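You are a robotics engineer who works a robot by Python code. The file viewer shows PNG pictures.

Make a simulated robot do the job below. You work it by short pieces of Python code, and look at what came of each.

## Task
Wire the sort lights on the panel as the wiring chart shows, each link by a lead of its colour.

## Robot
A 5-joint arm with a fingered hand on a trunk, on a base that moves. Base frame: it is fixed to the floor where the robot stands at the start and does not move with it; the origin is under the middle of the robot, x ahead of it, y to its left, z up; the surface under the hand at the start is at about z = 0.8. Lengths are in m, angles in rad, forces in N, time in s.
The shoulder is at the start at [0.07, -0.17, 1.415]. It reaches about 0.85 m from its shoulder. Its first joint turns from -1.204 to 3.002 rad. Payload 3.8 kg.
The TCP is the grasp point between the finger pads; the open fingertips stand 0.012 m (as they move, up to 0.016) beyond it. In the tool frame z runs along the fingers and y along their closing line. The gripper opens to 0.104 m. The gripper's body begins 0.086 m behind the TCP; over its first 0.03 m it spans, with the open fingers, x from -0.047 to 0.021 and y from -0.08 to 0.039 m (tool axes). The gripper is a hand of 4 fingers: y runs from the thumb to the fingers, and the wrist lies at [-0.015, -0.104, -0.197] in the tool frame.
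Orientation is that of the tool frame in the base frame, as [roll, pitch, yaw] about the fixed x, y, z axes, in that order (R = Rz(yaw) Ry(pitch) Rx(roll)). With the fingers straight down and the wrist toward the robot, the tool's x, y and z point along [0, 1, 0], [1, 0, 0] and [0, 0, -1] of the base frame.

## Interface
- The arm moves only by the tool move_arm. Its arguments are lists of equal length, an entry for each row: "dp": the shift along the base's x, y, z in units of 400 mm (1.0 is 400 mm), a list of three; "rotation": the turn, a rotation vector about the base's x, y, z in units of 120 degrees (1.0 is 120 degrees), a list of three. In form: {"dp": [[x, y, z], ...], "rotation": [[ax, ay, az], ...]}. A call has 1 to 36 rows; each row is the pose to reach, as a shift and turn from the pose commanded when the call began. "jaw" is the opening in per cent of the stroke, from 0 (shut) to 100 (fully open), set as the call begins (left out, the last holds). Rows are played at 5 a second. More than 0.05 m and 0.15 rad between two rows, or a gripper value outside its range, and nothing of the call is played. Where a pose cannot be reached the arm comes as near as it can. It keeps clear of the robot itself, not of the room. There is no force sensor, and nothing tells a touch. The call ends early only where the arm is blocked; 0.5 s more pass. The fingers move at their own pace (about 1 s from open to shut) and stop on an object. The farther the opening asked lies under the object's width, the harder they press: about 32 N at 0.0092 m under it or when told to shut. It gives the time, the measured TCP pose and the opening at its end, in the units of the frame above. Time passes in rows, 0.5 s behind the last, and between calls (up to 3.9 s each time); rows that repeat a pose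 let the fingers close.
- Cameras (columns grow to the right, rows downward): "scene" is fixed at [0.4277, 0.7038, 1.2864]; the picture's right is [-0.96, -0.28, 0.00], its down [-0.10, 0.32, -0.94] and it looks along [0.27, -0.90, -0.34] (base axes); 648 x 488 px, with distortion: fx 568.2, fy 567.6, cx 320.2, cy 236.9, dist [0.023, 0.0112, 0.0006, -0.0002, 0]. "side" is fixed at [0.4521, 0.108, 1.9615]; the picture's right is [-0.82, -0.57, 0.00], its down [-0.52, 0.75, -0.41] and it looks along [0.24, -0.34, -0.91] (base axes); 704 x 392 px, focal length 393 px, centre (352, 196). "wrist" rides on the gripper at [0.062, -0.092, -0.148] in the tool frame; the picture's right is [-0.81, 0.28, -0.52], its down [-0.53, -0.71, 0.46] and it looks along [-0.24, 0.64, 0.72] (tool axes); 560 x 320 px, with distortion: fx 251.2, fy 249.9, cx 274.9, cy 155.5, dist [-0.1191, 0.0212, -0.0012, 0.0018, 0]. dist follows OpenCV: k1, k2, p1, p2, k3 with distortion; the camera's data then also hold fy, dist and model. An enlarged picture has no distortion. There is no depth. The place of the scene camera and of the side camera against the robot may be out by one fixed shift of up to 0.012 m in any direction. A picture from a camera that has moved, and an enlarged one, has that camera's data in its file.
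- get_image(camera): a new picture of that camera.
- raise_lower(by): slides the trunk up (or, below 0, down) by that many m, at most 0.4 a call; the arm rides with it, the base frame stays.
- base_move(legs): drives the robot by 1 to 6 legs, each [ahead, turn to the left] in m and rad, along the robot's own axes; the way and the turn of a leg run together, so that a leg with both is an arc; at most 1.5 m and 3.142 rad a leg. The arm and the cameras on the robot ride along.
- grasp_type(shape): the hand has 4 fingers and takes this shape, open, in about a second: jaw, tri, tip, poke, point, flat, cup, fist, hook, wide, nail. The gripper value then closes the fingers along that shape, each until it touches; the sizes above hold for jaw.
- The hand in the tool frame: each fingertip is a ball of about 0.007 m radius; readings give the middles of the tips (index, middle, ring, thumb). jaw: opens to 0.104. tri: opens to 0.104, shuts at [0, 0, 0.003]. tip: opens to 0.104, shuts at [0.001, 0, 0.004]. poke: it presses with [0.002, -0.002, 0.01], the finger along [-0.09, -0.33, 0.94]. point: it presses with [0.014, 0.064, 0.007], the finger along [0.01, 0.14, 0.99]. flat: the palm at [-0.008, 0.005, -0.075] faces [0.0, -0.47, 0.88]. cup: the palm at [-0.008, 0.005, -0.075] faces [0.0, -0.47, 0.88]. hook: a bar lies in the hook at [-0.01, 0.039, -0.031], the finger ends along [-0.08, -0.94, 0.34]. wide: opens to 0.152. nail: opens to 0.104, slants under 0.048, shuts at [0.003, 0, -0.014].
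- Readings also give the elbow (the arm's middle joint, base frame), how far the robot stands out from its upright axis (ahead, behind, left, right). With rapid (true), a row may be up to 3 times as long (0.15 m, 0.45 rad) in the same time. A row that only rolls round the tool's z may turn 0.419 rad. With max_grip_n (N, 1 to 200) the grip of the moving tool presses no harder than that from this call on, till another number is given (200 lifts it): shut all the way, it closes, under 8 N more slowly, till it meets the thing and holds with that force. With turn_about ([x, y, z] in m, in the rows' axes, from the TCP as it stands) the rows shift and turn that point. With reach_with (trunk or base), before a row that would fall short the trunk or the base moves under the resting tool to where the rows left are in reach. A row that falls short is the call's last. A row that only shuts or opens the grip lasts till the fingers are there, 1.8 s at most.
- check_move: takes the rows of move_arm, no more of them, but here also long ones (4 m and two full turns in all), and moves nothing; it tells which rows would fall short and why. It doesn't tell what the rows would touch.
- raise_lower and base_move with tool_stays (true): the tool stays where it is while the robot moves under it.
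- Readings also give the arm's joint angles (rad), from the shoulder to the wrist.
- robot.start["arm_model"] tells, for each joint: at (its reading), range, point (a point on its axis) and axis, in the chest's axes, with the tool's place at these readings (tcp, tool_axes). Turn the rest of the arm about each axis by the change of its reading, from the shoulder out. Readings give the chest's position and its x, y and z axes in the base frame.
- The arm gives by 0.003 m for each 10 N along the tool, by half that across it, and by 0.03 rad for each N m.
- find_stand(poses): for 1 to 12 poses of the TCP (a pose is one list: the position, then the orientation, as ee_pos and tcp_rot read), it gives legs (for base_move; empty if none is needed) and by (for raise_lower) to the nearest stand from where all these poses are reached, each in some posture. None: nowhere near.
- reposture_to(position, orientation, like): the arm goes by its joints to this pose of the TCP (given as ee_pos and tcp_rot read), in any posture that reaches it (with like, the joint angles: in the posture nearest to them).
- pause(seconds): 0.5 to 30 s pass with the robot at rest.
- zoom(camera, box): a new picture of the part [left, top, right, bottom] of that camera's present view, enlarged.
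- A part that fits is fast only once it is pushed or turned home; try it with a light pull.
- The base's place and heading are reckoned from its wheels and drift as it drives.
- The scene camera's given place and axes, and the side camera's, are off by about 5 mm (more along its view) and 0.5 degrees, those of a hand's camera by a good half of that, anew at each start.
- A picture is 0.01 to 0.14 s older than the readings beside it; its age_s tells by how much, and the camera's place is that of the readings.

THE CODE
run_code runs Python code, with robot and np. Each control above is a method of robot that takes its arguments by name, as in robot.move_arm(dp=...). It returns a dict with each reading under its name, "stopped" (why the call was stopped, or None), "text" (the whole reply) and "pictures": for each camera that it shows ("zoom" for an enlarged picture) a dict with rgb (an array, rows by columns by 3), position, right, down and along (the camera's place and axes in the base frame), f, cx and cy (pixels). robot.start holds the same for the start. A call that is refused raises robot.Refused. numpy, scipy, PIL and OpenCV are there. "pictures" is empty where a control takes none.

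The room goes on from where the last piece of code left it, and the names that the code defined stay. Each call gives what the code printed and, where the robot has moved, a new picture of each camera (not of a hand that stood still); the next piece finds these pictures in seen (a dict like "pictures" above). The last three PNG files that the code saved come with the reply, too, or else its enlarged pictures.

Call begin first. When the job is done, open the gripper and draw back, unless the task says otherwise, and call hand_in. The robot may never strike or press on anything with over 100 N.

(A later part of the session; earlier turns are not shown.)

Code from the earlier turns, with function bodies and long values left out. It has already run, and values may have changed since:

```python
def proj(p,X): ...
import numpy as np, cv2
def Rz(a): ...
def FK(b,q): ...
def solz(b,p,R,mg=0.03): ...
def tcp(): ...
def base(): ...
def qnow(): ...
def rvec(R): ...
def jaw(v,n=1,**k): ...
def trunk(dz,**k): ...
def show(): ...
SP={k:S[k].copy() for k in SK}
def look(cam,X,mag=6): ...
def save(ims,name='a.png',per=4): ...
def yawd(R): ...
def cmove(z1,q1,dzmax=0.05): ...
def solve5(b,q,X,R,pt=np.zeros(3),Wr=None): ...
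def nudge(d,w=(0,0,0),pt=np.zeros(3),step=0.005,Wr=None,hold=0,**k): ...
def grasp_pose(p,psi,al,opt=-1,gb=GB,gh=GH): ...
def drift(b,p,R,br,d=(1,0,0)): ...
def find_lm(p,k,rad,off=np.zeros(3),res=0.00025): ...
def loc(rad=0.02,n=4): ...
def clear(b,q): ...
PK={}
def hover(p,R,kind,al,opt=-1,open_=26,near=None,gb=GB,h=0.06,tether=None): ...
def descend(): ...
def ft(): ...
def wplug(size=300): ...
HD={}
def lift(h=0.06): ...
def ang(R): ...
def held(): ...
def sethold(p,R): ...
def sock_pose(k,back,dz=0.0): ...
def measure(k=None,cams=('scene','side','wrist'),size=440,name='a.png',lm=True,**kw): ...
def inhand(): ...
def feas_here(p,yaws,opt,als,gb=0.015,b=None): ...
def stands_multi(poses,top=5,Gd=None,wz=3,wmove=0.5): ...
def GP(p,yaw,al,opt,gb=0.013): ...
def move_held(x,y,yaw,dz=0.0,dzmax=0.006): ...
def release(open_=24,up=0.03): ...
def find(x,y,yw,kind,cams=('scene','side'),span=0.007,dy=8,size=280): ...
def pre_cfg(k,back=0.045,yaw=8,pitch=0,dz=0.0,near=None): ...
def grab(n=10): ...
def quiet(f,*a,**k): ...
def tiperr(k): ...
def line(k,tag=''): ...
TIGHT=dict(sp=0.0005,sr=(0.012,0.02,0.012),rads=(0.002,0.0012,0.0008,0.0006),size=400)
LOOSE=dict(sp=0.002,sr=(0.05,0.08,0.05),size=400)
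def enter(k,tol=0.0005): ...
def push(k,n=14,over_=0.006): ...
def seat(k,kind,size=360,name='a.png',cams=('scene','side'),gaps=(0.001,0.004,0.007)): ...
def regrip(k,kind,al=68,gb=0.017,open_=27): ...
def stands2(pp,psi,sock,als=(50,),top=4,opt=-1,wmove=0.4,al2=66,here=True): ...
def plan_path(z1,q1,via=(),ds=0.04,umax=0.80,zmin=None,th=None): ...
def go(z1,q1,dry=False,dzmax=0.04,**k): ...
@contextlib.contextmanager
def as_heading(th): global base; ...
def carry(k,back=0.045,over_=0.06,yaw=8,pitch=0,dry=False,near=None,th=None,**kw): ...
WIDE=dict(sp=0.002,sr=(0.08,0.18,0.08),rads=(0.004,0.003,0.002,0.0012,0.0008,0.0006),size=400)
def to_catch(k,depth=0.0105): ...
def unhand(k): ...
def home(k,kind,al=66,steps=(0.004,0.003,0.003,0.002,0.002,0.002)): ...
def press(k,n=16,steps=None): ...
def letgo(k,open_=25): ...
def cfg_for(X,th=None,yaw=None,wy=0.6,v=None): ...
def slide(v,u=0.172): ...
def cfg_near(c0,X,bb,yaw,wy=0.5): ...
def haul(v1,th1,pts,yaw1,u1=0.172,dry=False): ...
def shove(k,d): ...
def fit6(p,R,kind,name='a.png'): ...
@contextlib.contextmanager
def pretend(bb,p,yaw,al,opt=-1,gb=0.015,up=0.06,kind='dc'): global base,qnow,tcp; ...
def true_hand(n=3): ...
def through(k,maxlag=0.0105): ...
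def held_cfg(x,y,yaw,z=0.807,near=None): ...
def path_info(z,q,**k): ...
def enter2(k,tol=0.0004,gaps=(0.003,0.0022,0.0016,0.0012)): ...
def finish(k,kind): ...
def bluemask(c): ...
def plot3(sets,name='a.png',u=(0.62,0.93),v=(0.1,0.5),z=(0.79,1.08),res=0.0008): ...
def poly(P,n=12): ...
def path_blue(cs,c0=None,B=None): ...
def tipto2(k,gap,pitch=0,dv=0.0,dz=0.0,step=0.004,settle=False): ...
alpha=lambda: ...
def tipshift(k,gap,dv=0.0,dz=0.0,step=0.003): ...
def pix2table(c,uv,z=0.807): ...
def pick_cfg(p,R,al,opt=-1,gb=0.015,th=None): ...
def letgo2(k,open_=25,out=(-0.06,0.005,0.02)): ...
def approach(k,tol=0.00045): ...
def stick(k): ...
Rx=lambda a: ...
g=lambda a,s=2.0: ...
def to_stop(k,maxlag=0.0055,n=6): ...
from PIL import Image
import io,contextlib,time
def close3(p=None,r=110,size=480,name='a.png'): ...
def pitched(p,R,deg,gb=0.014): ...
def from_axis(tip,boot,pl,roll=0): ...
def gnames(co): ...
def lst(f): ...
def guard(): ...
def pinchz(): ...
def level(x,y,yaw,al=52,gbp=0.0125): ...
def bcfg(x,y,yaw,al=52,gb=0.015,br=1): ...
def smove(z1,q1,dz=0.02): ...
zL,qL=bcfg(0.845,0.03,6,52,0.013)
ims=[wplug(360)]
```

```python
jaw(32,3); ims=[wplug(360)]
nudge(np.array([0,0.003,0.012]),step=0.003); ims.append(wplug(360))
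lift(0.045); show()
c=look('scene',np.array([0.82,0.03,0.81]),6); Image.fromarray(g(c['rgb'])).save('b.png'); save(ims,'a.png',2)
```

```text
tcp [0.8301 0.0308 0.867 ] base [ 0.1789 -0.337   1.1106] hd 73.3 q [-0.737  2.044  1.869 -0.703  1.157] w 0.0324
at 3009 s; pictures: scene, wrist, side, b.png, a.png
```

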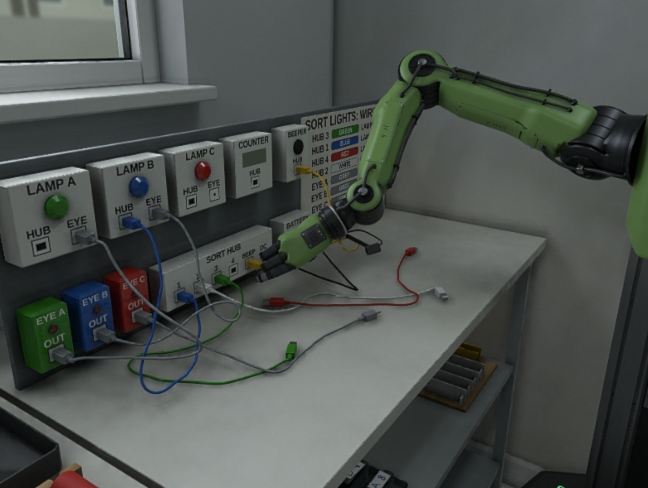

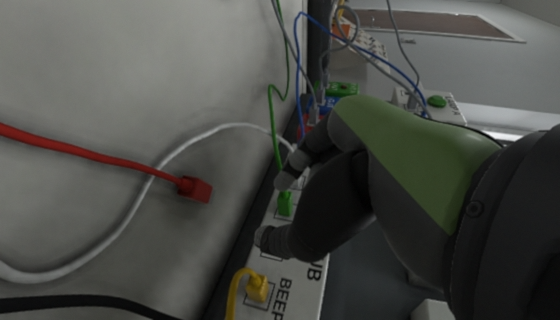

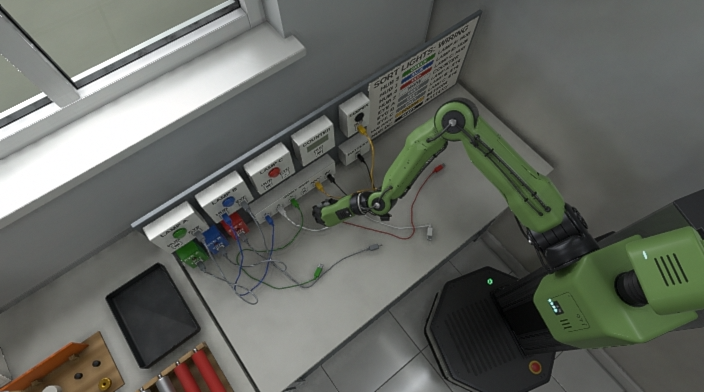

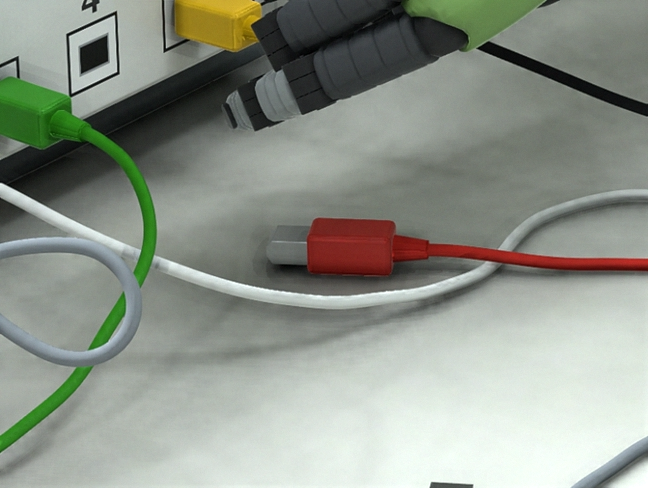

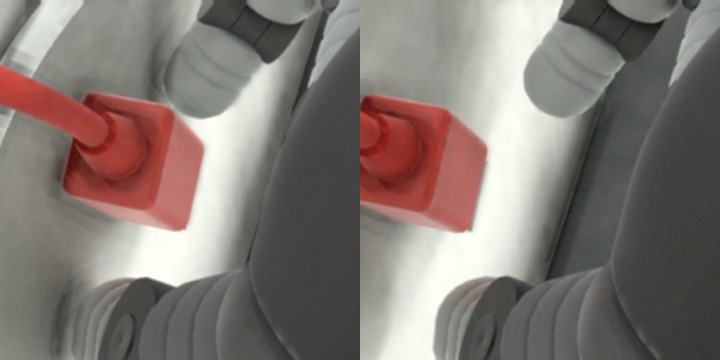

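```python
pa=pix2table(c,(310,247)); pb=pix2table(c,(394,248)); print(pa,pb)
yw=np.degrees(np.arctan2(pa[1]-pb[1],pa[0]-pb[0])); print(yw)
p,R,ims=find(pa[0],pa[1],yw,'usb',cams=('scene','wrist'),span=0.008,dy=10,size=420)
rA,RA=p,R
uv=proj(c,p); x_,y_=int(uv[0]),int(uv[1])
ims.append(np.array(Image.fromarray(g(c['rgb'][y_-70:y_+70,x_-70:x_+70],2.5)).resize((420,420),Image.LANCZOS)))
save(ims,'a.png',3)
```

```text
[0.8261 0.0296 0.807 ] [0.8039 0.0149 0.807 ]
33.49846225521631
plug [0.8271 0.0282 0.807 ] 30.5 [0.91, 0.2]
at 3009 s; pictures: a.png
```

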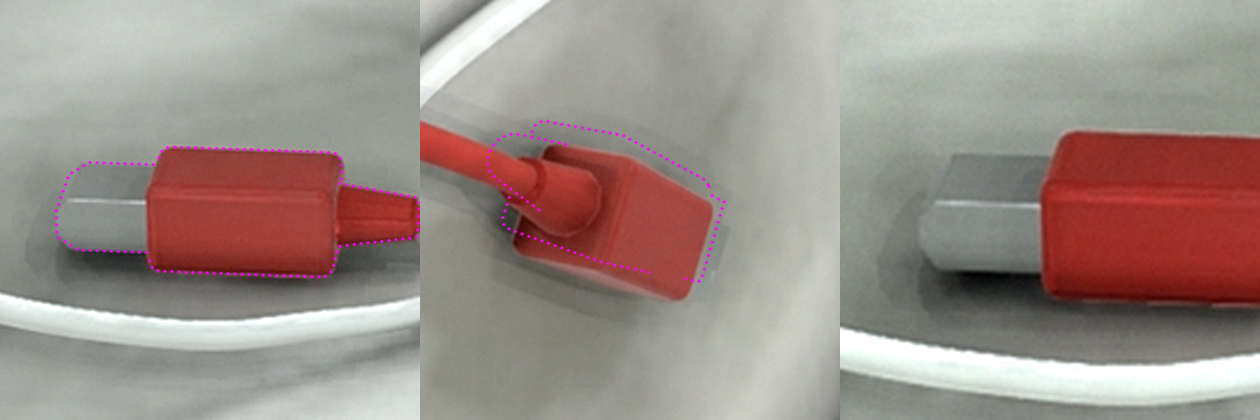

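```python
for k_ in ('LC_eye','CNT','H4','LC_hub'):
    out=[]
    for cam in ('scene','side'):
        cc=look(cam,SP[k_],6)
        try:
            uv,s_,Xn=find_lm(cc,k_,0.004)
            out.append('%s %.2f %s'%(cam,s_,np.round((Xn-SP[k_])*1000,1)))
        except Exception as e: out.append(str(e))
    print(k_,out)
print(loc(0.008)); show()
for th in (66,68,70,73.3,76):
    print(th,end=' ')
    gp_,gR_=GP(rA,yawd(RA),52,-1,0.018)[:2]
    print([(round(s_[0],3),s_[1].round(2),s_[2]) for s_ in solz(np.r_[base()[:2],np.radians(th)],gp_,gR_)])
```

```text
LC_eye ['scene 0.92 [ 0.  -0.1  0. ]', 'side 0.91 [ 0.   0.  -0.1]']
CNT ['scene 0.94 [ 0.  -0.1 -0. ]', 'side 0.93 [ 0.  -0.  -0.1]']
H4 ['scene 0.91 [ 0.  -0.2  0.1]', 'side 0.90 [ 0.   0.  -0.1]']
LC_hub ['scene 0.94 [ 0. -0. -0.]', 'side 0.92 [ 0.   0.  -0.2]']
loc (3, 3, 0.03) shift [-1.3 -0.2  0.4] [-0.15 -0.27  0.08]
True
tcp [0.8288 0.0306 0.867 ] base [ 0.1781 -0.338   1.1106] hd 73.4 q [-0.737  2.044  1.869 -0.703  1.157] w 0.0324
66 [(0.973, array([-0.46,  2.01,  1.85, -0.14,  0.81]), 1)]
68 [(1.01, array([-0.49,  1.89,  1.85, -0.18,  0.7 ]), 1)]
70 [(1.043, array([-0.5 ,  1.77,  1.83, -0.19,  0.6 ]), 1)]
73.3 []
76 [(1.14, array([-0.51,  1.43,  1.71, -0.17,  0.31]), 0)]
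at 3009 s; pictures: 5532_zoom.png, 5533_zoom.png, 5534_zoom.png
```

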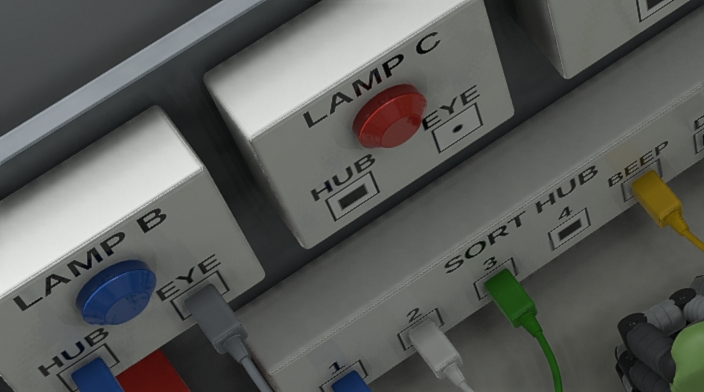

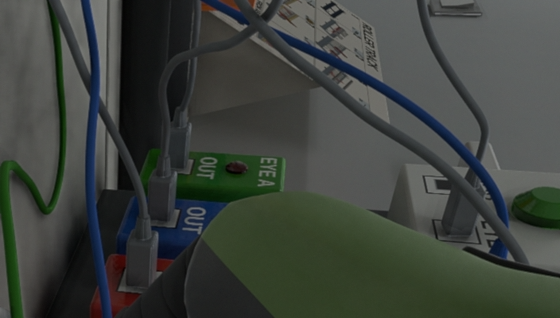

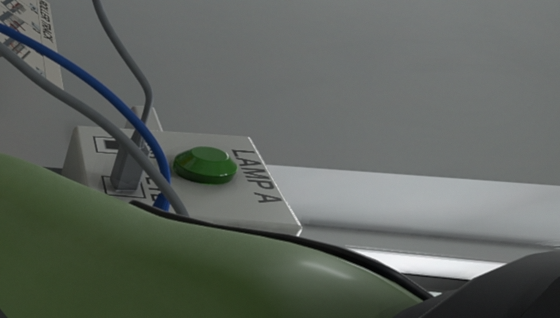

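```python
_gp0=grasp_pose
@contextlib.contextmanager
def skewed(deg):
    global grasp_pose
    def gp2(p_,psi,al,opt=-1,gb=0.017,gh=0.0015):
        c_=np.array(p_)-gb*np.array([np.cos(psi),np.sin(psi),0]); ps2=psi+np.radians(deg)
        return _gp0(c_+gb*np.array([np.cos(ps2),np.sin(ps2),0]),ps2,al,opt,gb,gh)
    grasp_pose=gp2
    try: yield
    finally: grasp_pose=_gp0
with skewed(-14):
    gp_,gR_=GP(rA,yawd(RA),52,-1,0.018)[:2]
    print(gp_,[(round(s_[0],3),s_[1].round(2),s_[2]) for s_ in solz(base()[:3],gp_,gR_,0.04)])
    zz,qq=bcfg(rA[0],rA[1],yawd(RA),52,0.018)
go(zz+0.06,qq,dry=True)
lst(hover); lst(descend); lst(grab)
```

```text
[0.8093 0.0184 0.8117] [(1.068, array([-0.56,  1.75,  1.91, -0.55,  0.73]), 1)]
clear 0.058
[[0.82 0.82 0.81]
 [0.03 0.02 0.02]
 [0.87 0.87 0.87]]
lean [52, 51, 52]
near 
7: np radians + NULL|self yawd + NULL R call call =>psi grasp_pose + NULL p, psi np radians + NULL|self al call opt, gb GH call unpack_sequence gp, gR base + NULL call None 3 binary_slice =>b 
8: solz + NULL b, gp gR 0.04 call get_iter x swap build_list swap get_iter to L7 x, x 3 binary_subscr 2 binary_subscr 0.88 bool(>) to L2 to L1 0.93 x 0 binary_subscr swap copy bool(<) to L4 1.462 bool(<) to L3 to L1 to L5 pop_top to L1 clear + NULL np r_ b, x 0 binary_subscr build_tuple binary_subscr x 1 binary_subscr call -0.001 bool(>) to L6 to L1 x list_append to L1 end_for pop_top =>s =>x 
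9: s to_bool to L8 RuntimeError + NULL 'no pick solution' call raise_varargs 
10: near to L9 max + NULL s <code object <lambda> at 0x7f7400861630, file "<string>", line 10> make_function ('key',) call_kw to L10 min + NULL s near build_tuple <code object <lambda> at 0x7f7400803cf0, file "<string>", line 10> make_function closure ('key',) call_kw None 2 binary_slice unpack_sequence =>z =>q 
11: print + NULL 'pick cfg' round + NULL z 3 call q armclear + NULL np r_ b z build_tuple binary_subscr q call call pop_top PK update + NULL|self p, R kind, gp gR, al opt z q ('p', 'R', 'kind', 'gp', 'gR', 'al', 'opt', 'z', 'q') call_kw pop_top 
12: jaw + NULL open_ call pop_top 
13: z h + 1.484 bool(<) to L12 go + NULL z h + q build_tuple build_map gk dict_merge call_function_ex to_bool to L11 load_assertion_error raise_varargs to L13 
15: 1.48 =>z2 solve5 + NULL np r_ b z2 build_tuple binary_subscr q gp 0 0 h build_list + gR call unpack_sequence =>q2 =>_ go + NULL z2 q2 build_tuple build_map gk dict_merge call_function_ex to_bool to L13 load_assertion_error raise_varargs 
16: cmove + NULL z 0.022 + q call to_bool to L14 load_assertion_error raise_varargs 
17: hand_off + NULL p, R kind call unpack_sequence =>off =>cw =>p2 =>qq true_hand + NULL call =>t 
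18: t to L15 print + NULL 'landmarks' t 2 binary_subscr np round + NULL|self t 0 binary_subscr 1000.0 * 1 call call pop_top 
19: qq 0 binary_subscr 0.6 bool(<) to L16 np linalg norm + NULL|self off call 0.006 bool(>) to L19 print + NULL 'plug view poor' off 1000.0 * call pop_top t to L17 t 0 binary_subscr to L18 np zeros + NULL|self 3 call =>off to L20 
20: t to L20 t 2 binary_subscr 0 binary_subscr 4 bool(>=) to L20 off t 0 binary_subscr + 2 / =>off 
21: off PK 'off' store_subscr print + NULL 'off' off 1000.0 * qq perr + NULL gp build_list (0, 0, 0.022) list_extend + gR call call pop_top 
22: over2 + NULL cw p2 R, kind tips + NULL call 0.08 300 ('span', 'size') call_kw build_list ('scene', 'side') get_iter c swap build_list swap get_iter to L22 =>c over2 + NULL look + NULL c p build_list (0, 0, 0.01) list_extend + call p, R kind tips + NULL call off + 0.08 300 ('span', 'size') call_kw list_append to L21 end_for pop_top swap =>c + return_value 
None: swap pop_top 
8: swap =>x reraise 
None: swap pop_top 
22: swap =>c reraise

24: PK 'gp' binary_subscr PK 'gR' binary_subscr PK 'off' binary_subscr off, gR =>gp 
25: gp tcp + NULL call 0 binary_subscr off + - =>e rvec + NULL gR tcp + NULL call 1 binary_subscr T @ call =>w nudge + NULL e 0 binary_subscr e 1 binary_subscr 0 build_list w call pop_top 
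26: trunk + NULL e 2 binary_subscr 0.005 + call pop_top gp tcp + NULL call 0 binary_subscr off + - =>e 
27: np hypot + NULL|self e 0 binary_subscr e 1 binary_subscr call 0.001 bool(>) to L1 nudge + NULL e 0 binary_subscr e 1 binary_subscr 0 build_list call pop_top 
28: gp tcp + NULL call 0 binary_subscr off + - =>e trunk + NULL e 2 binary_subscr call pop_top gp tcp + NULL call 0 binary_subscr off + - =>e 
29: abs + NULL e 2 binary_subscr call 0.0008 bool(>) to L2 trunk + NULL e 2 binary_subscr call pop_top 
30: print + NULL 'down' perr + NULL gp, off - gR call call pop_top None

16: tcp + NULL call unpack_sequence p0, R0 HD update + NULL|self R0 T PK 'p' binary_subscr p0 - PK 'off' binary_subscr - @ R0 T PK 'R' binary_subscr @ PK 'kind' binary_subscr PK 'al' binary_subscr PK 'off' binary_subscr copy + NULL|self call np zeros + NULL|self 3 call ('P', 'R', 'kind', 'al', 'off', 'w') call_kw pop_top 
17: jaw + NULL 0 5 6 ('max_grip_n',) call_kw pop_top jaw + NULL 0 3 n ('max_grip_n',) call_kw pop_top print + NULL ft + NULL call call pop_top None
at 3009 s; pictures: none, as the robot has not moved
```

```python
with skewed(-14):
    ims=hover(rA,RA,'usb',52,open_=27,near=qq,gb=0.018,h=0.05)
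save(ims,'a.png',3); show()
```

```text
pick cfg 1.068 [-0.5612  1.746   1.9136 -0.545   0.7325] [0.021 0.178 0.126 0.088]
landmarks (5, 5, 0.05) [0.2 0.1 0.7]
off [-0.9598 -0.5888  0.2621] [0.66] (array([-0.8,  0.6,  1. ]), array([ 0.4 , -0.03, -0.04]))
tcp [0.8086 0.0189 0.8347] base [ 0.1772 -0.339   1.0897] hd 73.4 q [-0.555  1.742  1.916 -0.548  0.73 ] w 0.0281
at 3015 s; pictures: scene, wrist, side, a.png
```

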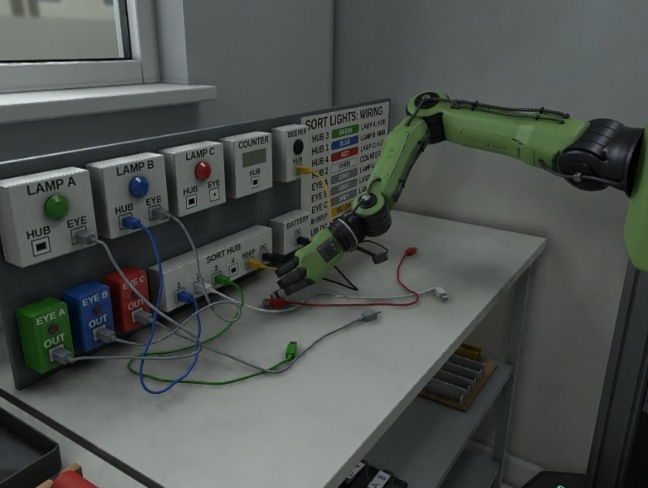

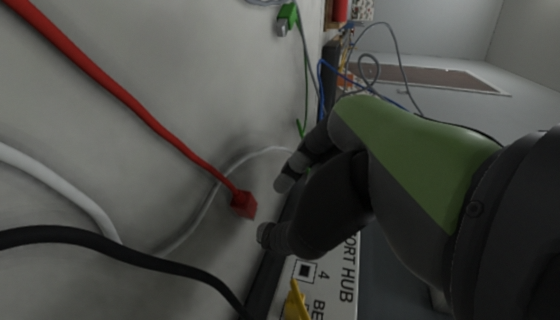

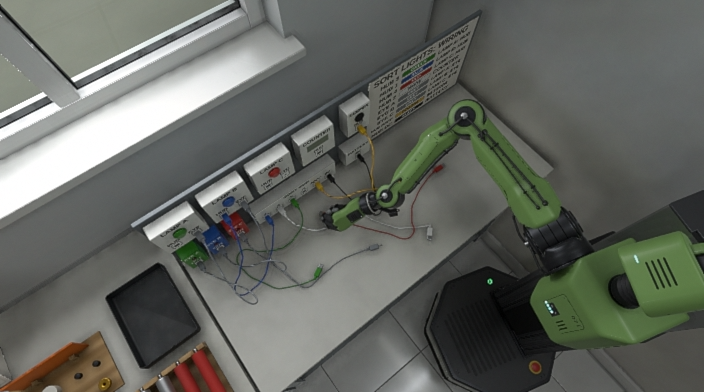

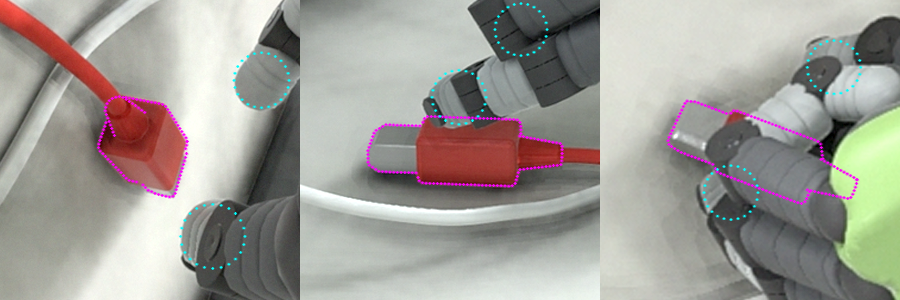

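```python
jaw(21,3)
PK['gp']=PK['gp']-np.array([0,0,0.001])
descend(); grab(11)
p,R=held(); c_=p-0.018*R[:,0]; R=Rz(np.radians(yawd(R)-9)); sethold(c_+0.018*R[:,0],R)
lift(0.03)
measure(None,**WIDE); measure(None,**LOOSE); print(held()[0],ang(held()[1]),alpha()); print(inhand())
```

```text
down (array([ 0.5, -0.9,  0.5]), array([ 0.18, -0.03, -0.14]))
w 13.3 index [ 0.7 13.3  3.6] thumb [ -0.6 -12.7   1.8]
landmarks (5, 5, 0.04) off [-0.7  0.4  1.1] [ 0.01 -0.18 -0.  ]
moved in hand [-1.6  0.3  1.2] [-1.7 -1.1  3.2] ['86/89(pin 48)', '66/75(pin 39)', '77/81(pin 0)'] wrist off [-0.  -0.1 -0.1]
landmarks (5, 5, 0.04) off [-0.6  0.4  1.1] [ 0.01 -0.18 -0.  ]
moved in hand [ 0.1 -0.1  0. ] [ 0.   0.  -0.3] ['84/87(pin 48)', '69/77(pin 44)', '71/81(pin 0)'] wrist off [-0.  -0.1 -0.1]
[0.8272 0.0265 0.8361] yaw 24.4 nose-up 0.5 roll -2.1 52.13944680293579
P [-9.1  3.3 16.6]  yaw 8.0 nose-up 0.2 roll -2.2
at 3023 s; pictures: scene, wrist, side, a.png
```

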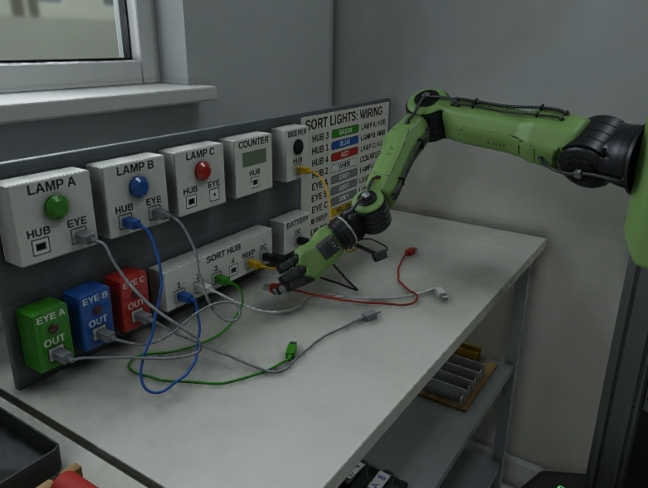

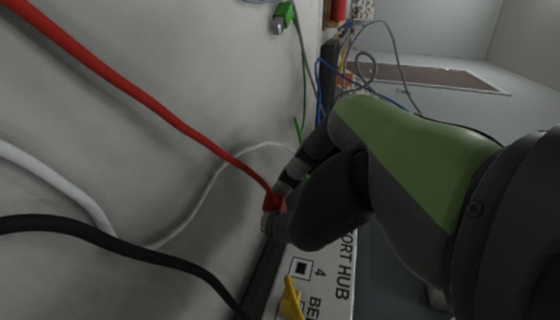

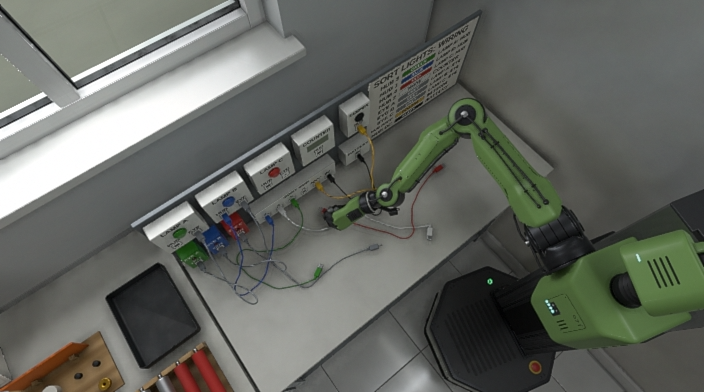

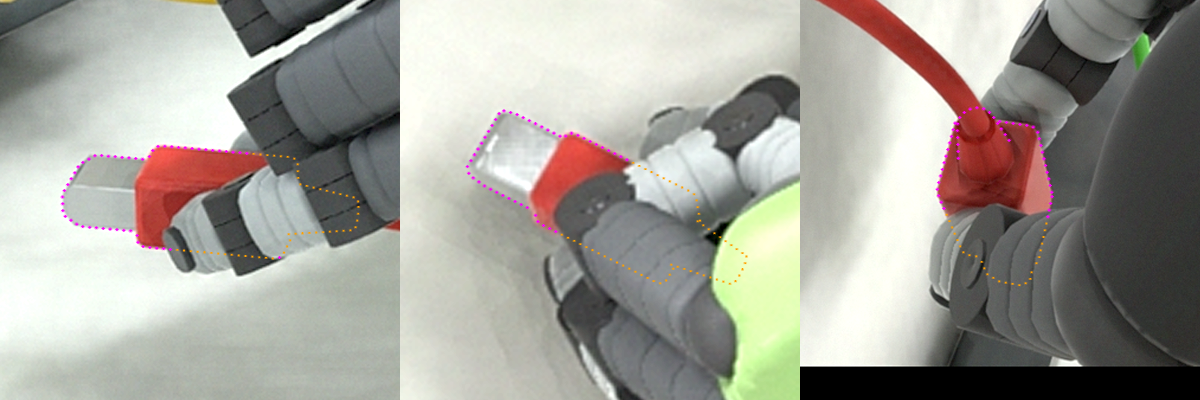

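```python
for th in (72,73.4,76,78,80):
    with as_heading(th):
        try: print(th,pre_cfg('H4',0.04,3,1),pre_cfg('H4',0.0,0,0))
        except Exception as e: print(th,'x')
z,q=pre_cfg('H4',0.04,3,1)
go(z,q,dry=True)
```

```text
72 (1.2172035733312752, array([ 0.16  ,  0.6904,  1.5749, -0.8501, -0.3149])) (1.2418014242409334, array([ 0.2535,  0.6693,  1.35  , -0.7367, -0.3403]))
73.4 (1.2187456445521299, array([ 0.123 ,  0.732 ,  1.5821, -0.8449, -0.2578])) (1.2445081433279108, array([ 0.2189,  0.7037,  1.3543, -0.7293, -0.2908]))
76 (1.2196987772040657, array([ 0.0476,  0.8149,  1.5982, -0.8387, -0.1418])) (1.2476544873387125, array([ 0.1496,  0.7708,  1.3654, -0.7191, -0.1918]))
78 (1.2187132527653104, array([-0.0183,  0.8855,  1.6133, -0.8365, -0.0409])) (1.2484698222147104, array([ 0.0906,  0.826 ,  1.3769, -0.7142, -0.1081]))
80 (1.1601172377317128, array([-0.9361,  2.0044,  1.7473, -0.8642,  1.3846])) (1.1796284172270863, array([-1.0837,  2.0883,  1.555 , -0.7501,  1.5683]))
clear 0.029
[[0.82 0.82 0.83 0.84 0.84 0.85]
 [0.02 0.02 0.03 0.03 0.03 0.04]
 [0.84 0.84 0.85 0.85 0.86 0.86]]
lean [53, 53, 53, 52, 52, 52]
at 3023 s; pictures: none, as the robot has not moved
```

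```python
lst(drift)
X_,Rr_=sock_pose('H4',0.005)
for th in (70,73.4,76,78,80,83):
    b_=np.r_[base()[:2],np.radians(th)]
    out=[]
    for s_ in solz(b_,X_,Rr_,0.02):
        bb=np.r_[b_,s_[0]]
        q2_,_=solve5(bb,s_[1],X_+np.array([0.01,0,0]),Rr_)
        dR=np.degrees(np.linalg.norm(rvec(FK(bb,q2_)[1]@Rr_.T)))
        out.append((round(s_[0],3),s_[1].round(2),s_[2],'drift %.2f'%dR,'dq %.2f'%np.abs(q2_-s_[1]).max(),'cl %.3f'%clear(bb,s_[1])))
    print(th,out)
```

```text
6: (-1, 1) get_iter s swap build_list swap get_iter to L2 =>s IKv + NULL b 0 binary_subscr b 1 binary_subscr b 2 binary_subscr b 3 binary_subscr p, s 0.0075 * np array + NULL|self d call * + R, br call 1 binary_subscr list_append to L1 end_for pop_top =>r =>s abs + NULL np degrees + NULL|self r 1 binary_subscr r 0 binary_subscr - call call return_value 
None: swap pop_top 
6: swap =>s reraise
70 [(0.708, array([ 1.55,  0.57,  1.26, -1.74, -1.08]), 0, 'drift 0.15', 'dq 0.05', 'cl -0.070'), (1.23, array([ 0.29,  0.63,  1.38, -0.78, -0.4 ]), 0, 'drift 0.54', 'dq 0.04', 'cl 0.009')]
73.4 [(1.239, array([ 0.21,  0.71,  1.39, -0.76, -0.28]), 0, 'drift 0.54', 'dq 0.04', 'cl 0.009')]
76 [(1.243, array([ 0.14,  0.78,  1.4 , -0.75, -0.18]), 0, 'drift 0.53', 'dq 0.04', 'cl 0.009')]
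78 [(1.244, array([ 0.08,  0.83,  1.41, -0.74, -0.1 ]), 0, 'drift 0.52', 'dq 0.04', 'cl 0.009')]
80 [(1.243, array([ 0.01,  0.89,  1.42, -0.74, -0.  ]), 0, 'drift 0.51', 'dq 0.04', 'cl 0.009'), (1.183, array([-1.09,  2.1 ,  1.57, -0.77,  1.58]), 1, 'drift 0.33', 'dq 0.04', 'cl 0.009')]
83 [(1.24, array([-0.1 ,  1.  ,  1.45, -0.73,  0.16]), 0, 'drift 0.47', 'dq 0.04', 'cl 0.009'), (1.18, array([-0.99,  1.95,  1.59, -0.77,  1.43]), 1, 'drift 0.28', 'dq 0.04', 'cl 0.009')]
at 3023 s; pictures: none, as the robot has not moved
```

```python
z,q=pre_cfg('H4',0.045,2,1)
assert go(z,q)
show(); measure('H4',**WIDE); measure('H4',**TIGHT); print(alpha(),inhand())
```

```text
tcp [0.843  0.0374 0.8561] base [ 0.1773 -0.3378  1.2026] hd 73.4 q [ 0.131  0.74   1.634 -0.913 -0.246] w 0.0127
landmarks (13, 13, 0.02) off [ 0.6 -0.2  0.8] [-0.2  -0.16 -0.09]
moved in hand [-0.4 -0.5  0.1] [ 0.1 -1.1  0.2] ['71/87(pin 30)', '45/60(pin 34)', '72/80(pin 0)'] wrist off [0. 0. 0.]
tip-socket (u,v,z) mm [-31.7  -0.2  -2.2] face [-44.8  -0.7  -2.7] yaw 2.0 nose-up 1.9 roll 0.1
landmarks (13, 13, 0.02) off [ 0.6 -0.2  0.8] [-0.2  -0.16 -0.09]
moved in hand [-0.1 -0.1 -0. ] [0.  0.1 0.1] ['69/80(pin 30)', '45/59(pin 35)', '69/80(pin 0)'] wrist off [-0.   0.1  0.1]
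tip-socket (u,v,z) mm [-31.8  -0.2  -2.1] face [-45.   -0.7  -2.6] yaw 2.1 nose-up 1.9 roll 0.1
52.24079860861575 P [-8.9  2.7 16.2]  yaw 8.3 nose-up 1.2 roll -2.1
at 3033 s; pictures: scene, wrist, side, a.png
```

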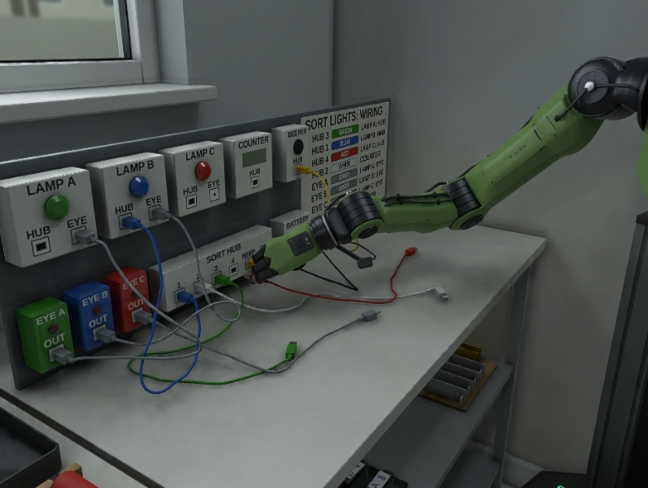

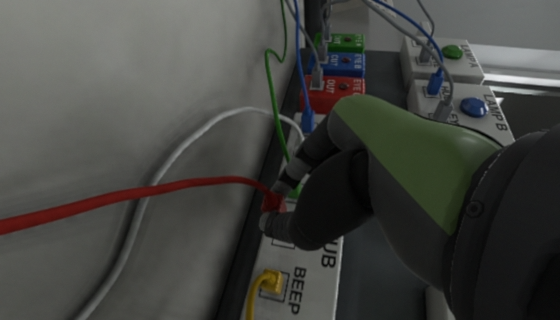

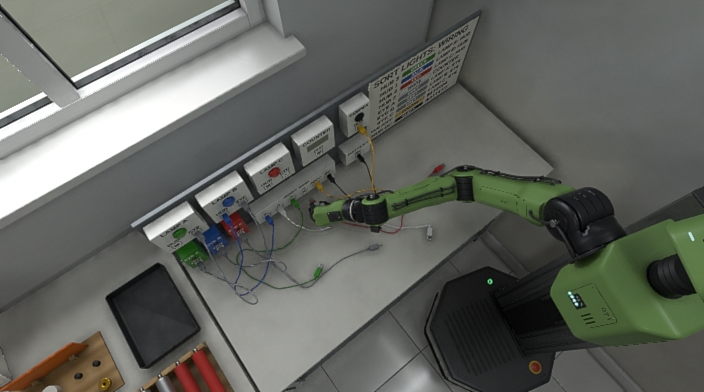

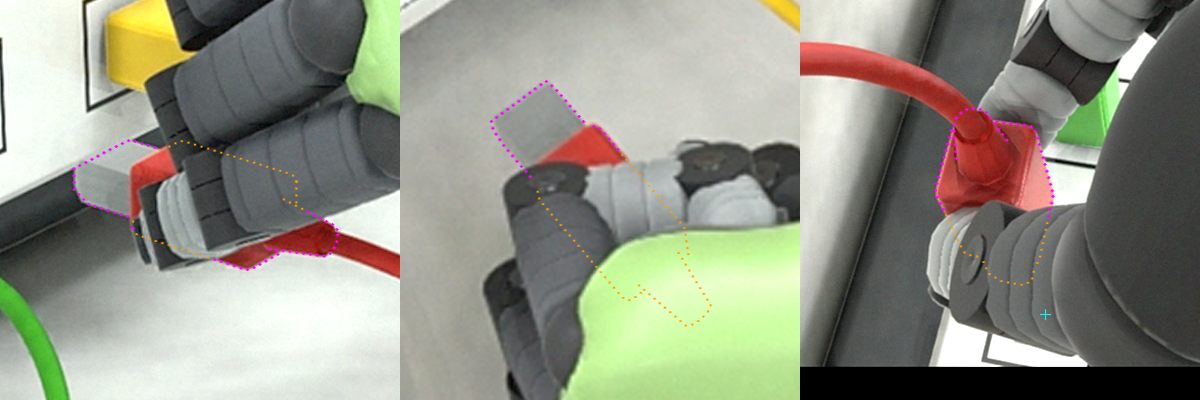

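```python
okA=approach('H4',0.0004); print(okA); show(); print(alpha())
```

```text
aligned tip [-12.4  -0.7   0.9] face -25.6 yaw -0.6 nose-up 1.0 roll -0.1 | [ 0.2 -0.2  0.5] [-0.2 -1.8 -1.2] ['61/84(pin 21)', '36/49(pin 29)', '76/80(pin 0)']  LM
8 tip [-8.7 -0.   0.8] face -21.9 yaw -1.0 nose-up 1.3 roll -0.4 | [ 0.1 -0.1  0. ] [-0.4 -0.2 -0.3] ['52/82(pin 13)', '37/49(pin 31)', '73/84(pin 0)']  LM
near tip [-5.   0.2 -0.3] face -18.2 yaw -1.0 nose-up 1.7 roll -0.9 | [0.2 0.1 0. ] [-0.5 -0.4  0.1] ['60/87(pin 20)', '43/52(pin 38)', '72/81(pin 0)']  LM
True
tcp [0.8694 0.0389 0.8593] base [ 0.1772 -0.3391  1.2488] hd 73.4 q [ 0.192  0.688  1.408 -0.768 -0.274] w 0.0127
49.81315830071562
at 3044 s; pictures: scene, wrist, side, a.png
```

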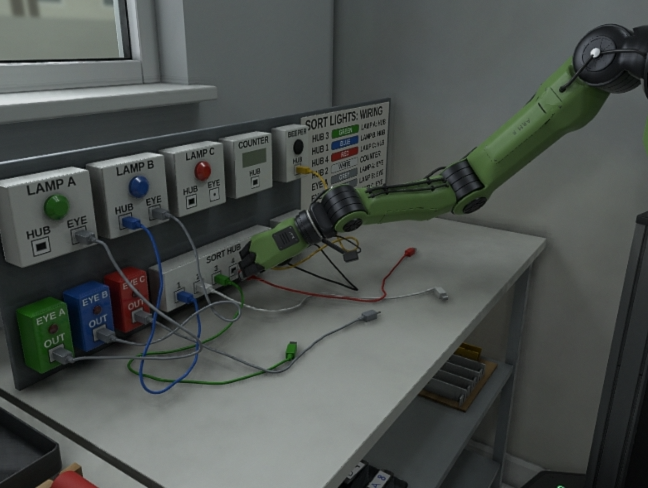

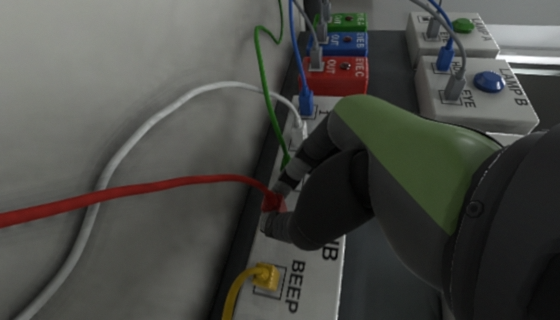

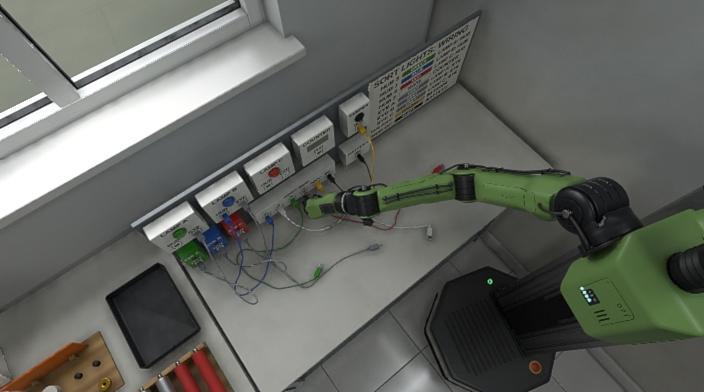

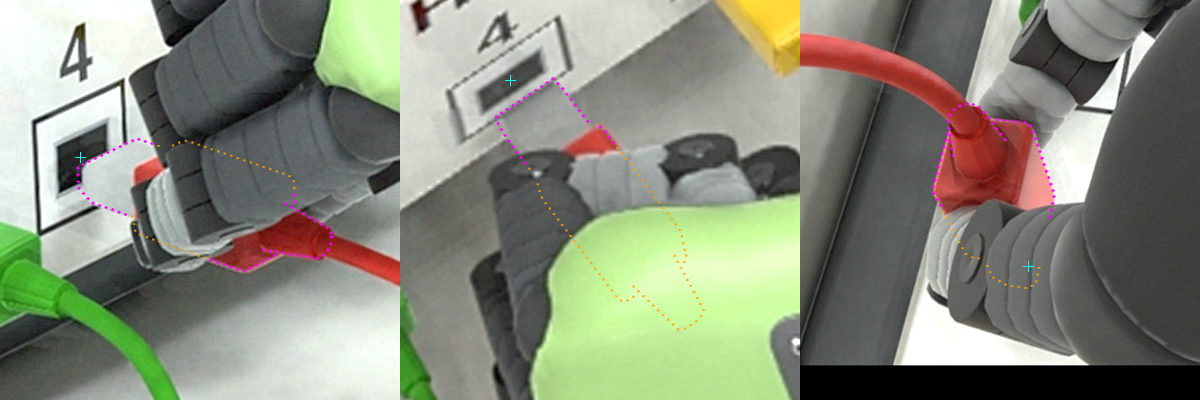

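```python
okS=stick('H4'); print(okS)
if okS: through('H4',0.011)
show()
```

```text
entered tip [ 2.5 -0.3  0. ] face -10.7 yaw -1.8 nose-up 2.4 roll -1.6 | [-0.9 -0.4  0.1] [-0.9 -0.2 -0.5] ['51/65(pin 2)', '21/21(pin 16)', '70/81(pin 0)']  LM
w 12.3 index [ 1.1 11.9  3.6] thumb [  0.4 -13.1   2.5]
True
cmd 6.5 tip [ 3.5 -0.1 -0.2] face -9.7 yaw -0.2 nose-up -0.7 roll -0.4 | [-0.2  0.7 -0.6] [1.2 3.2 1.6] ['49/62(pin 2)', '13/16(pin 7)', '69/80(pin 0)']  LM
    w 12.2 index [ 1.1 11.9  3.6] thumb [ -0.5 -13.3   3. ]
cmd 8.5 tip [ 5.3  0.1 -0.4] face -7.9 yaw 0.6 nose-up -1.0 roll 0.2 | [ 0.   0.1 -0. ] [0.5 0.3 0.8] ['52/59(pin 4)', '8/9(pin 4)', '69/80(pin 0)']  LM
    w 12.0 index [ 1.1 11.9  3.6] thumb [ -0.5 -13.3   3. ]
cmd 10.5 tip [ 6.5  0.  -0.2] face -6.7 yaw 0.3 nose-up -0.6 roll 0.3 | [-0.1 -0.   0. ] [ 0.1 -0.3 -0.2] ['49/59(pin 3)', '9/9(pin 4)', '70/79(pin 0)']  LM
    w 12.5 index [ 1.1 11.9  3.6] thumb [ -0.5 -13.3   3. ]
cmd 12.0 tip [ 7.1 -0.1 -0.3] face -6.1 yaw -0.4 nose-up -1.0 roll 0.0 | [-0.5 -0.1  0. ] [-0.3  0.5 -0.7] ['48/55(pin 2)', '8/8(pin 4)', '68/77(pin 0)']  LM
    w 12.3 index [ 1.1 11.9  3.6] thumb [  0.4 -11.9   3. ]
cmd 13.5 tip [ 7.5 -0.2  0. ] face -5.7 yaw -0.3 nose-up -0.1 roll -0.5 | [-0.1  0.   0.2] [-0.5 -0.9  0.1] ['49/57(pin 0)', '8/8(pin 4)', '72/80(pin 0)']  LM
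    w 12.4 index [ 1.1 11.9  3.6] thumb [  0.4 -11.9   3. ]
cmd 15.0 tip [ 7.8  0.  -0.1] face -5.4 yaw 0.1 nose-up -0.2 roll -0.4 | [-0.1  0.3  0. ] [ 0.  -0.1  0.7] ['48/60(pin 1)', '5/5(pin 1)', '72/79(pin 0)']  LM
    w 12.4 index [ 1.1 11.9  3.6] thumb [  0.4 -11.9   3. ]
cmd 16.5 tip [ 8.4 -0.5  0.1] face -4.8 yaw -1.7 nose-up -0.9 roll -0.5 | [-0.7 -0.7 -0.5] [ 0.1  0.9 -1.9] ['46/58(pin 0)', '6/7(pin 3)', '73/80(pin 0)']  LM
    w 12.4 index [ 1.3 12.4  2.8] thumb [  0.4 -11.9   3. ]
cmd 18.0 tip [11.1 -0.   0.1] face -2.1 yaw 0.1 nose-up -0.9 roll -0.8 | [ 0.2  0.8 -0.1] [-0.5  0.2  1.9] ['47/58(pin 0)', '0/0(pin 0)', '75/82(pin 0)']  LM
    w 12.4 index [ 1.1 12.2  3.6] thumb [  0.8 -11.8   2. ]
cmd 19.5 tip [11.7 -0.   0.1] face -1.5 yaw 0.3 nose-up -0.5 roll -0.9 | [0.  0.1 0.1] [-0.1 -0.3  0.2] ['44/57(pin 0)', '1/1(pin 0)', '73/82(pin 0)']  LM
    w 12.4 index [ 1.1 12.2  3.6] thumb [  0.8 -11.8   2. ]
tcp [0.8888 0.0378 0.8604] base [ 0.1757 -0.3376  1.2497] hd 73.4 q [ 0.223  0.7    1.333 -0.712 -0.281] w 0.0124
at 3052 s; pictures: scene, wrist, side, a.png
```

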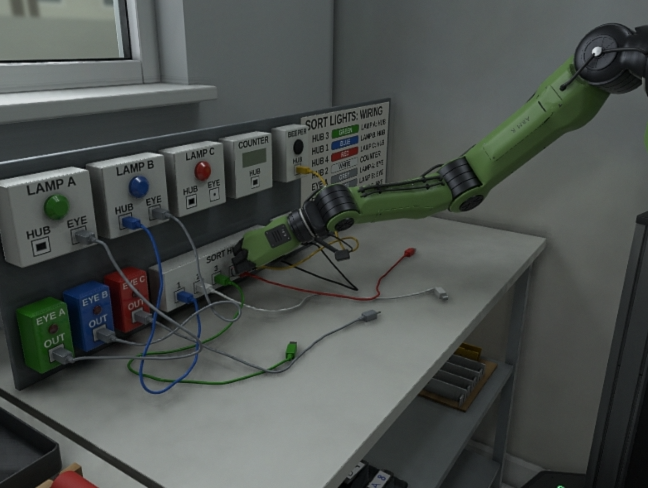

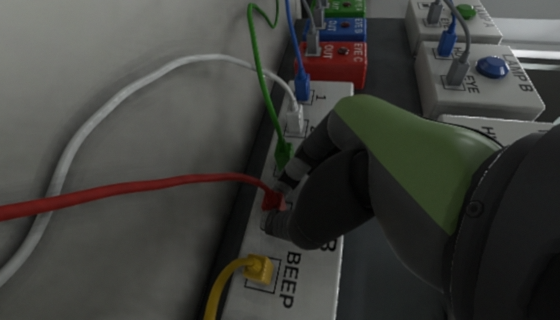

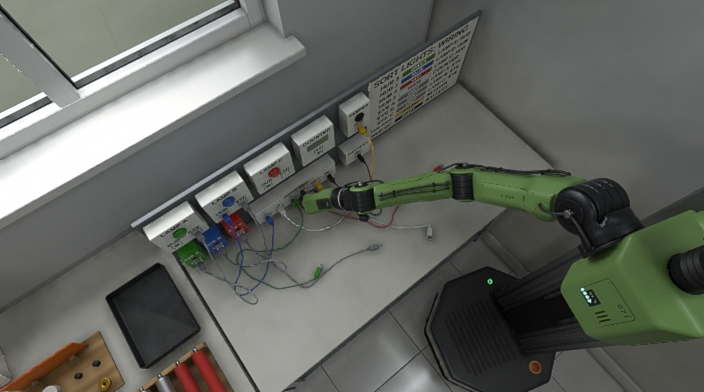

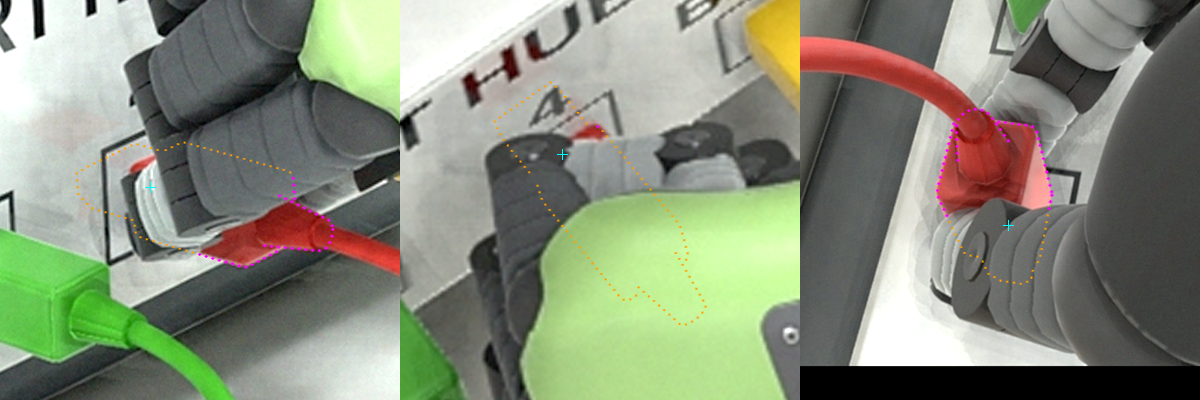

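```python
shove('H4',0.0016); shove('H4',0.0016)
```

```text
cmd 21.1 tip [12.5 -0.1  0.2] face -0.7 yaw 0.3 nose-up 0.2 roll -1.1 | [-0.3 -0.   0.1] [-0.2 -0.7  0. ] ['44/58(pin 0)', '1/1(pin 0)', '76/82(pin 0)']  LM
    w 12.2 index [ 1.1 12.2  3.6] thumb [  0.8 -11.8   2. ]
cmd 22.7 tip [12.4 -0.   0.2] face -0.8 yaw 0.4 nose-up 0.1 roll -1.1 | [-0.1  0.  -0. ] [-0.   0.1  0.1] ['48/61(pin 0)', '0/0(pin 0)', '76/82(pin 0)']  LM
    w 12.2 index [ 1.1 12.2  3.6] thumb [  0.8 -11.8   2. ]
at 3053 s; pictures: scene, wrist, side, a.png
```

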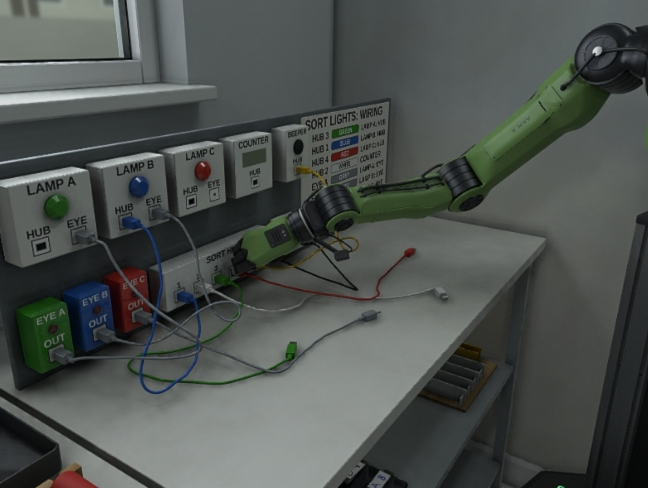

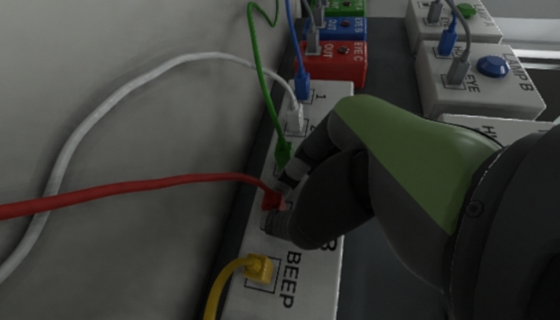

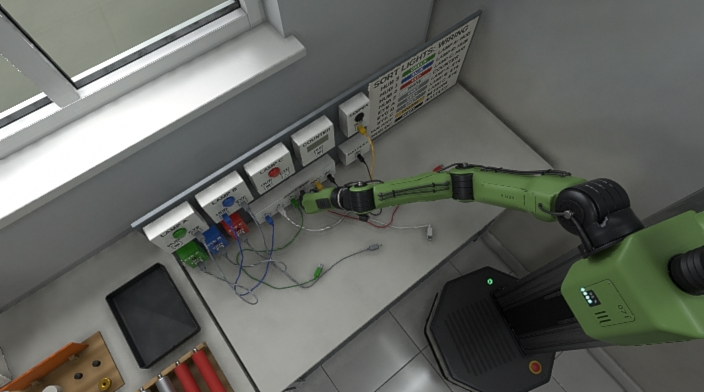

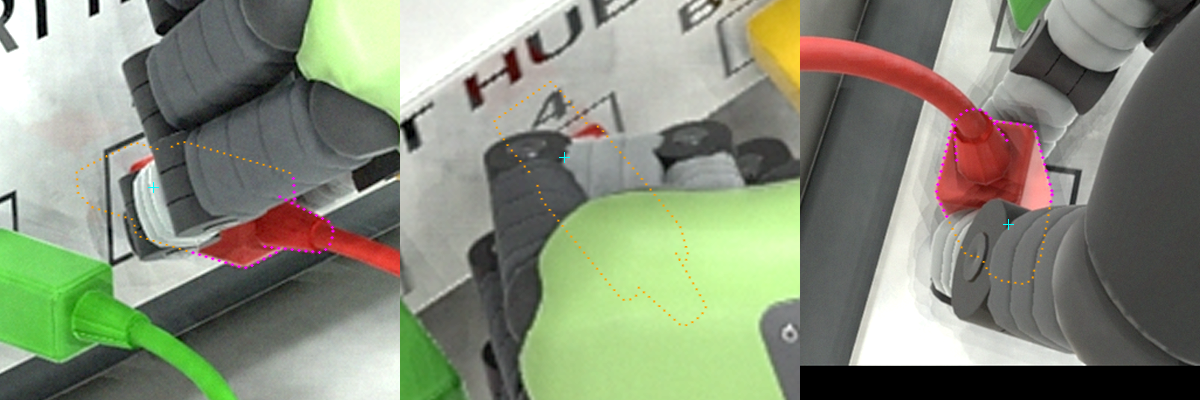

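```python
letgo2('H4',23,out=(-0.06,0.0,0.02))
_=seat('H4','usb',cams=('scene','side','wrist')); show()
```

```text
H4 face [-0.4 -0.1  0.2] yaw 0.5 nose-up 0.2 roll 2.0 ['101/116(pin 0)', '92/110(pin 1)', '74/98(pin 1)']
tcp [0.8221 0.0358 0.9228] base [ 0.1773 -0.3383  1.2778] hd 73.4 q [ 0.124  0.705  1.672 -0.981 -0.222] w 0.0232
at 3060 s; pictures: scene, wrist, side, a.png
```

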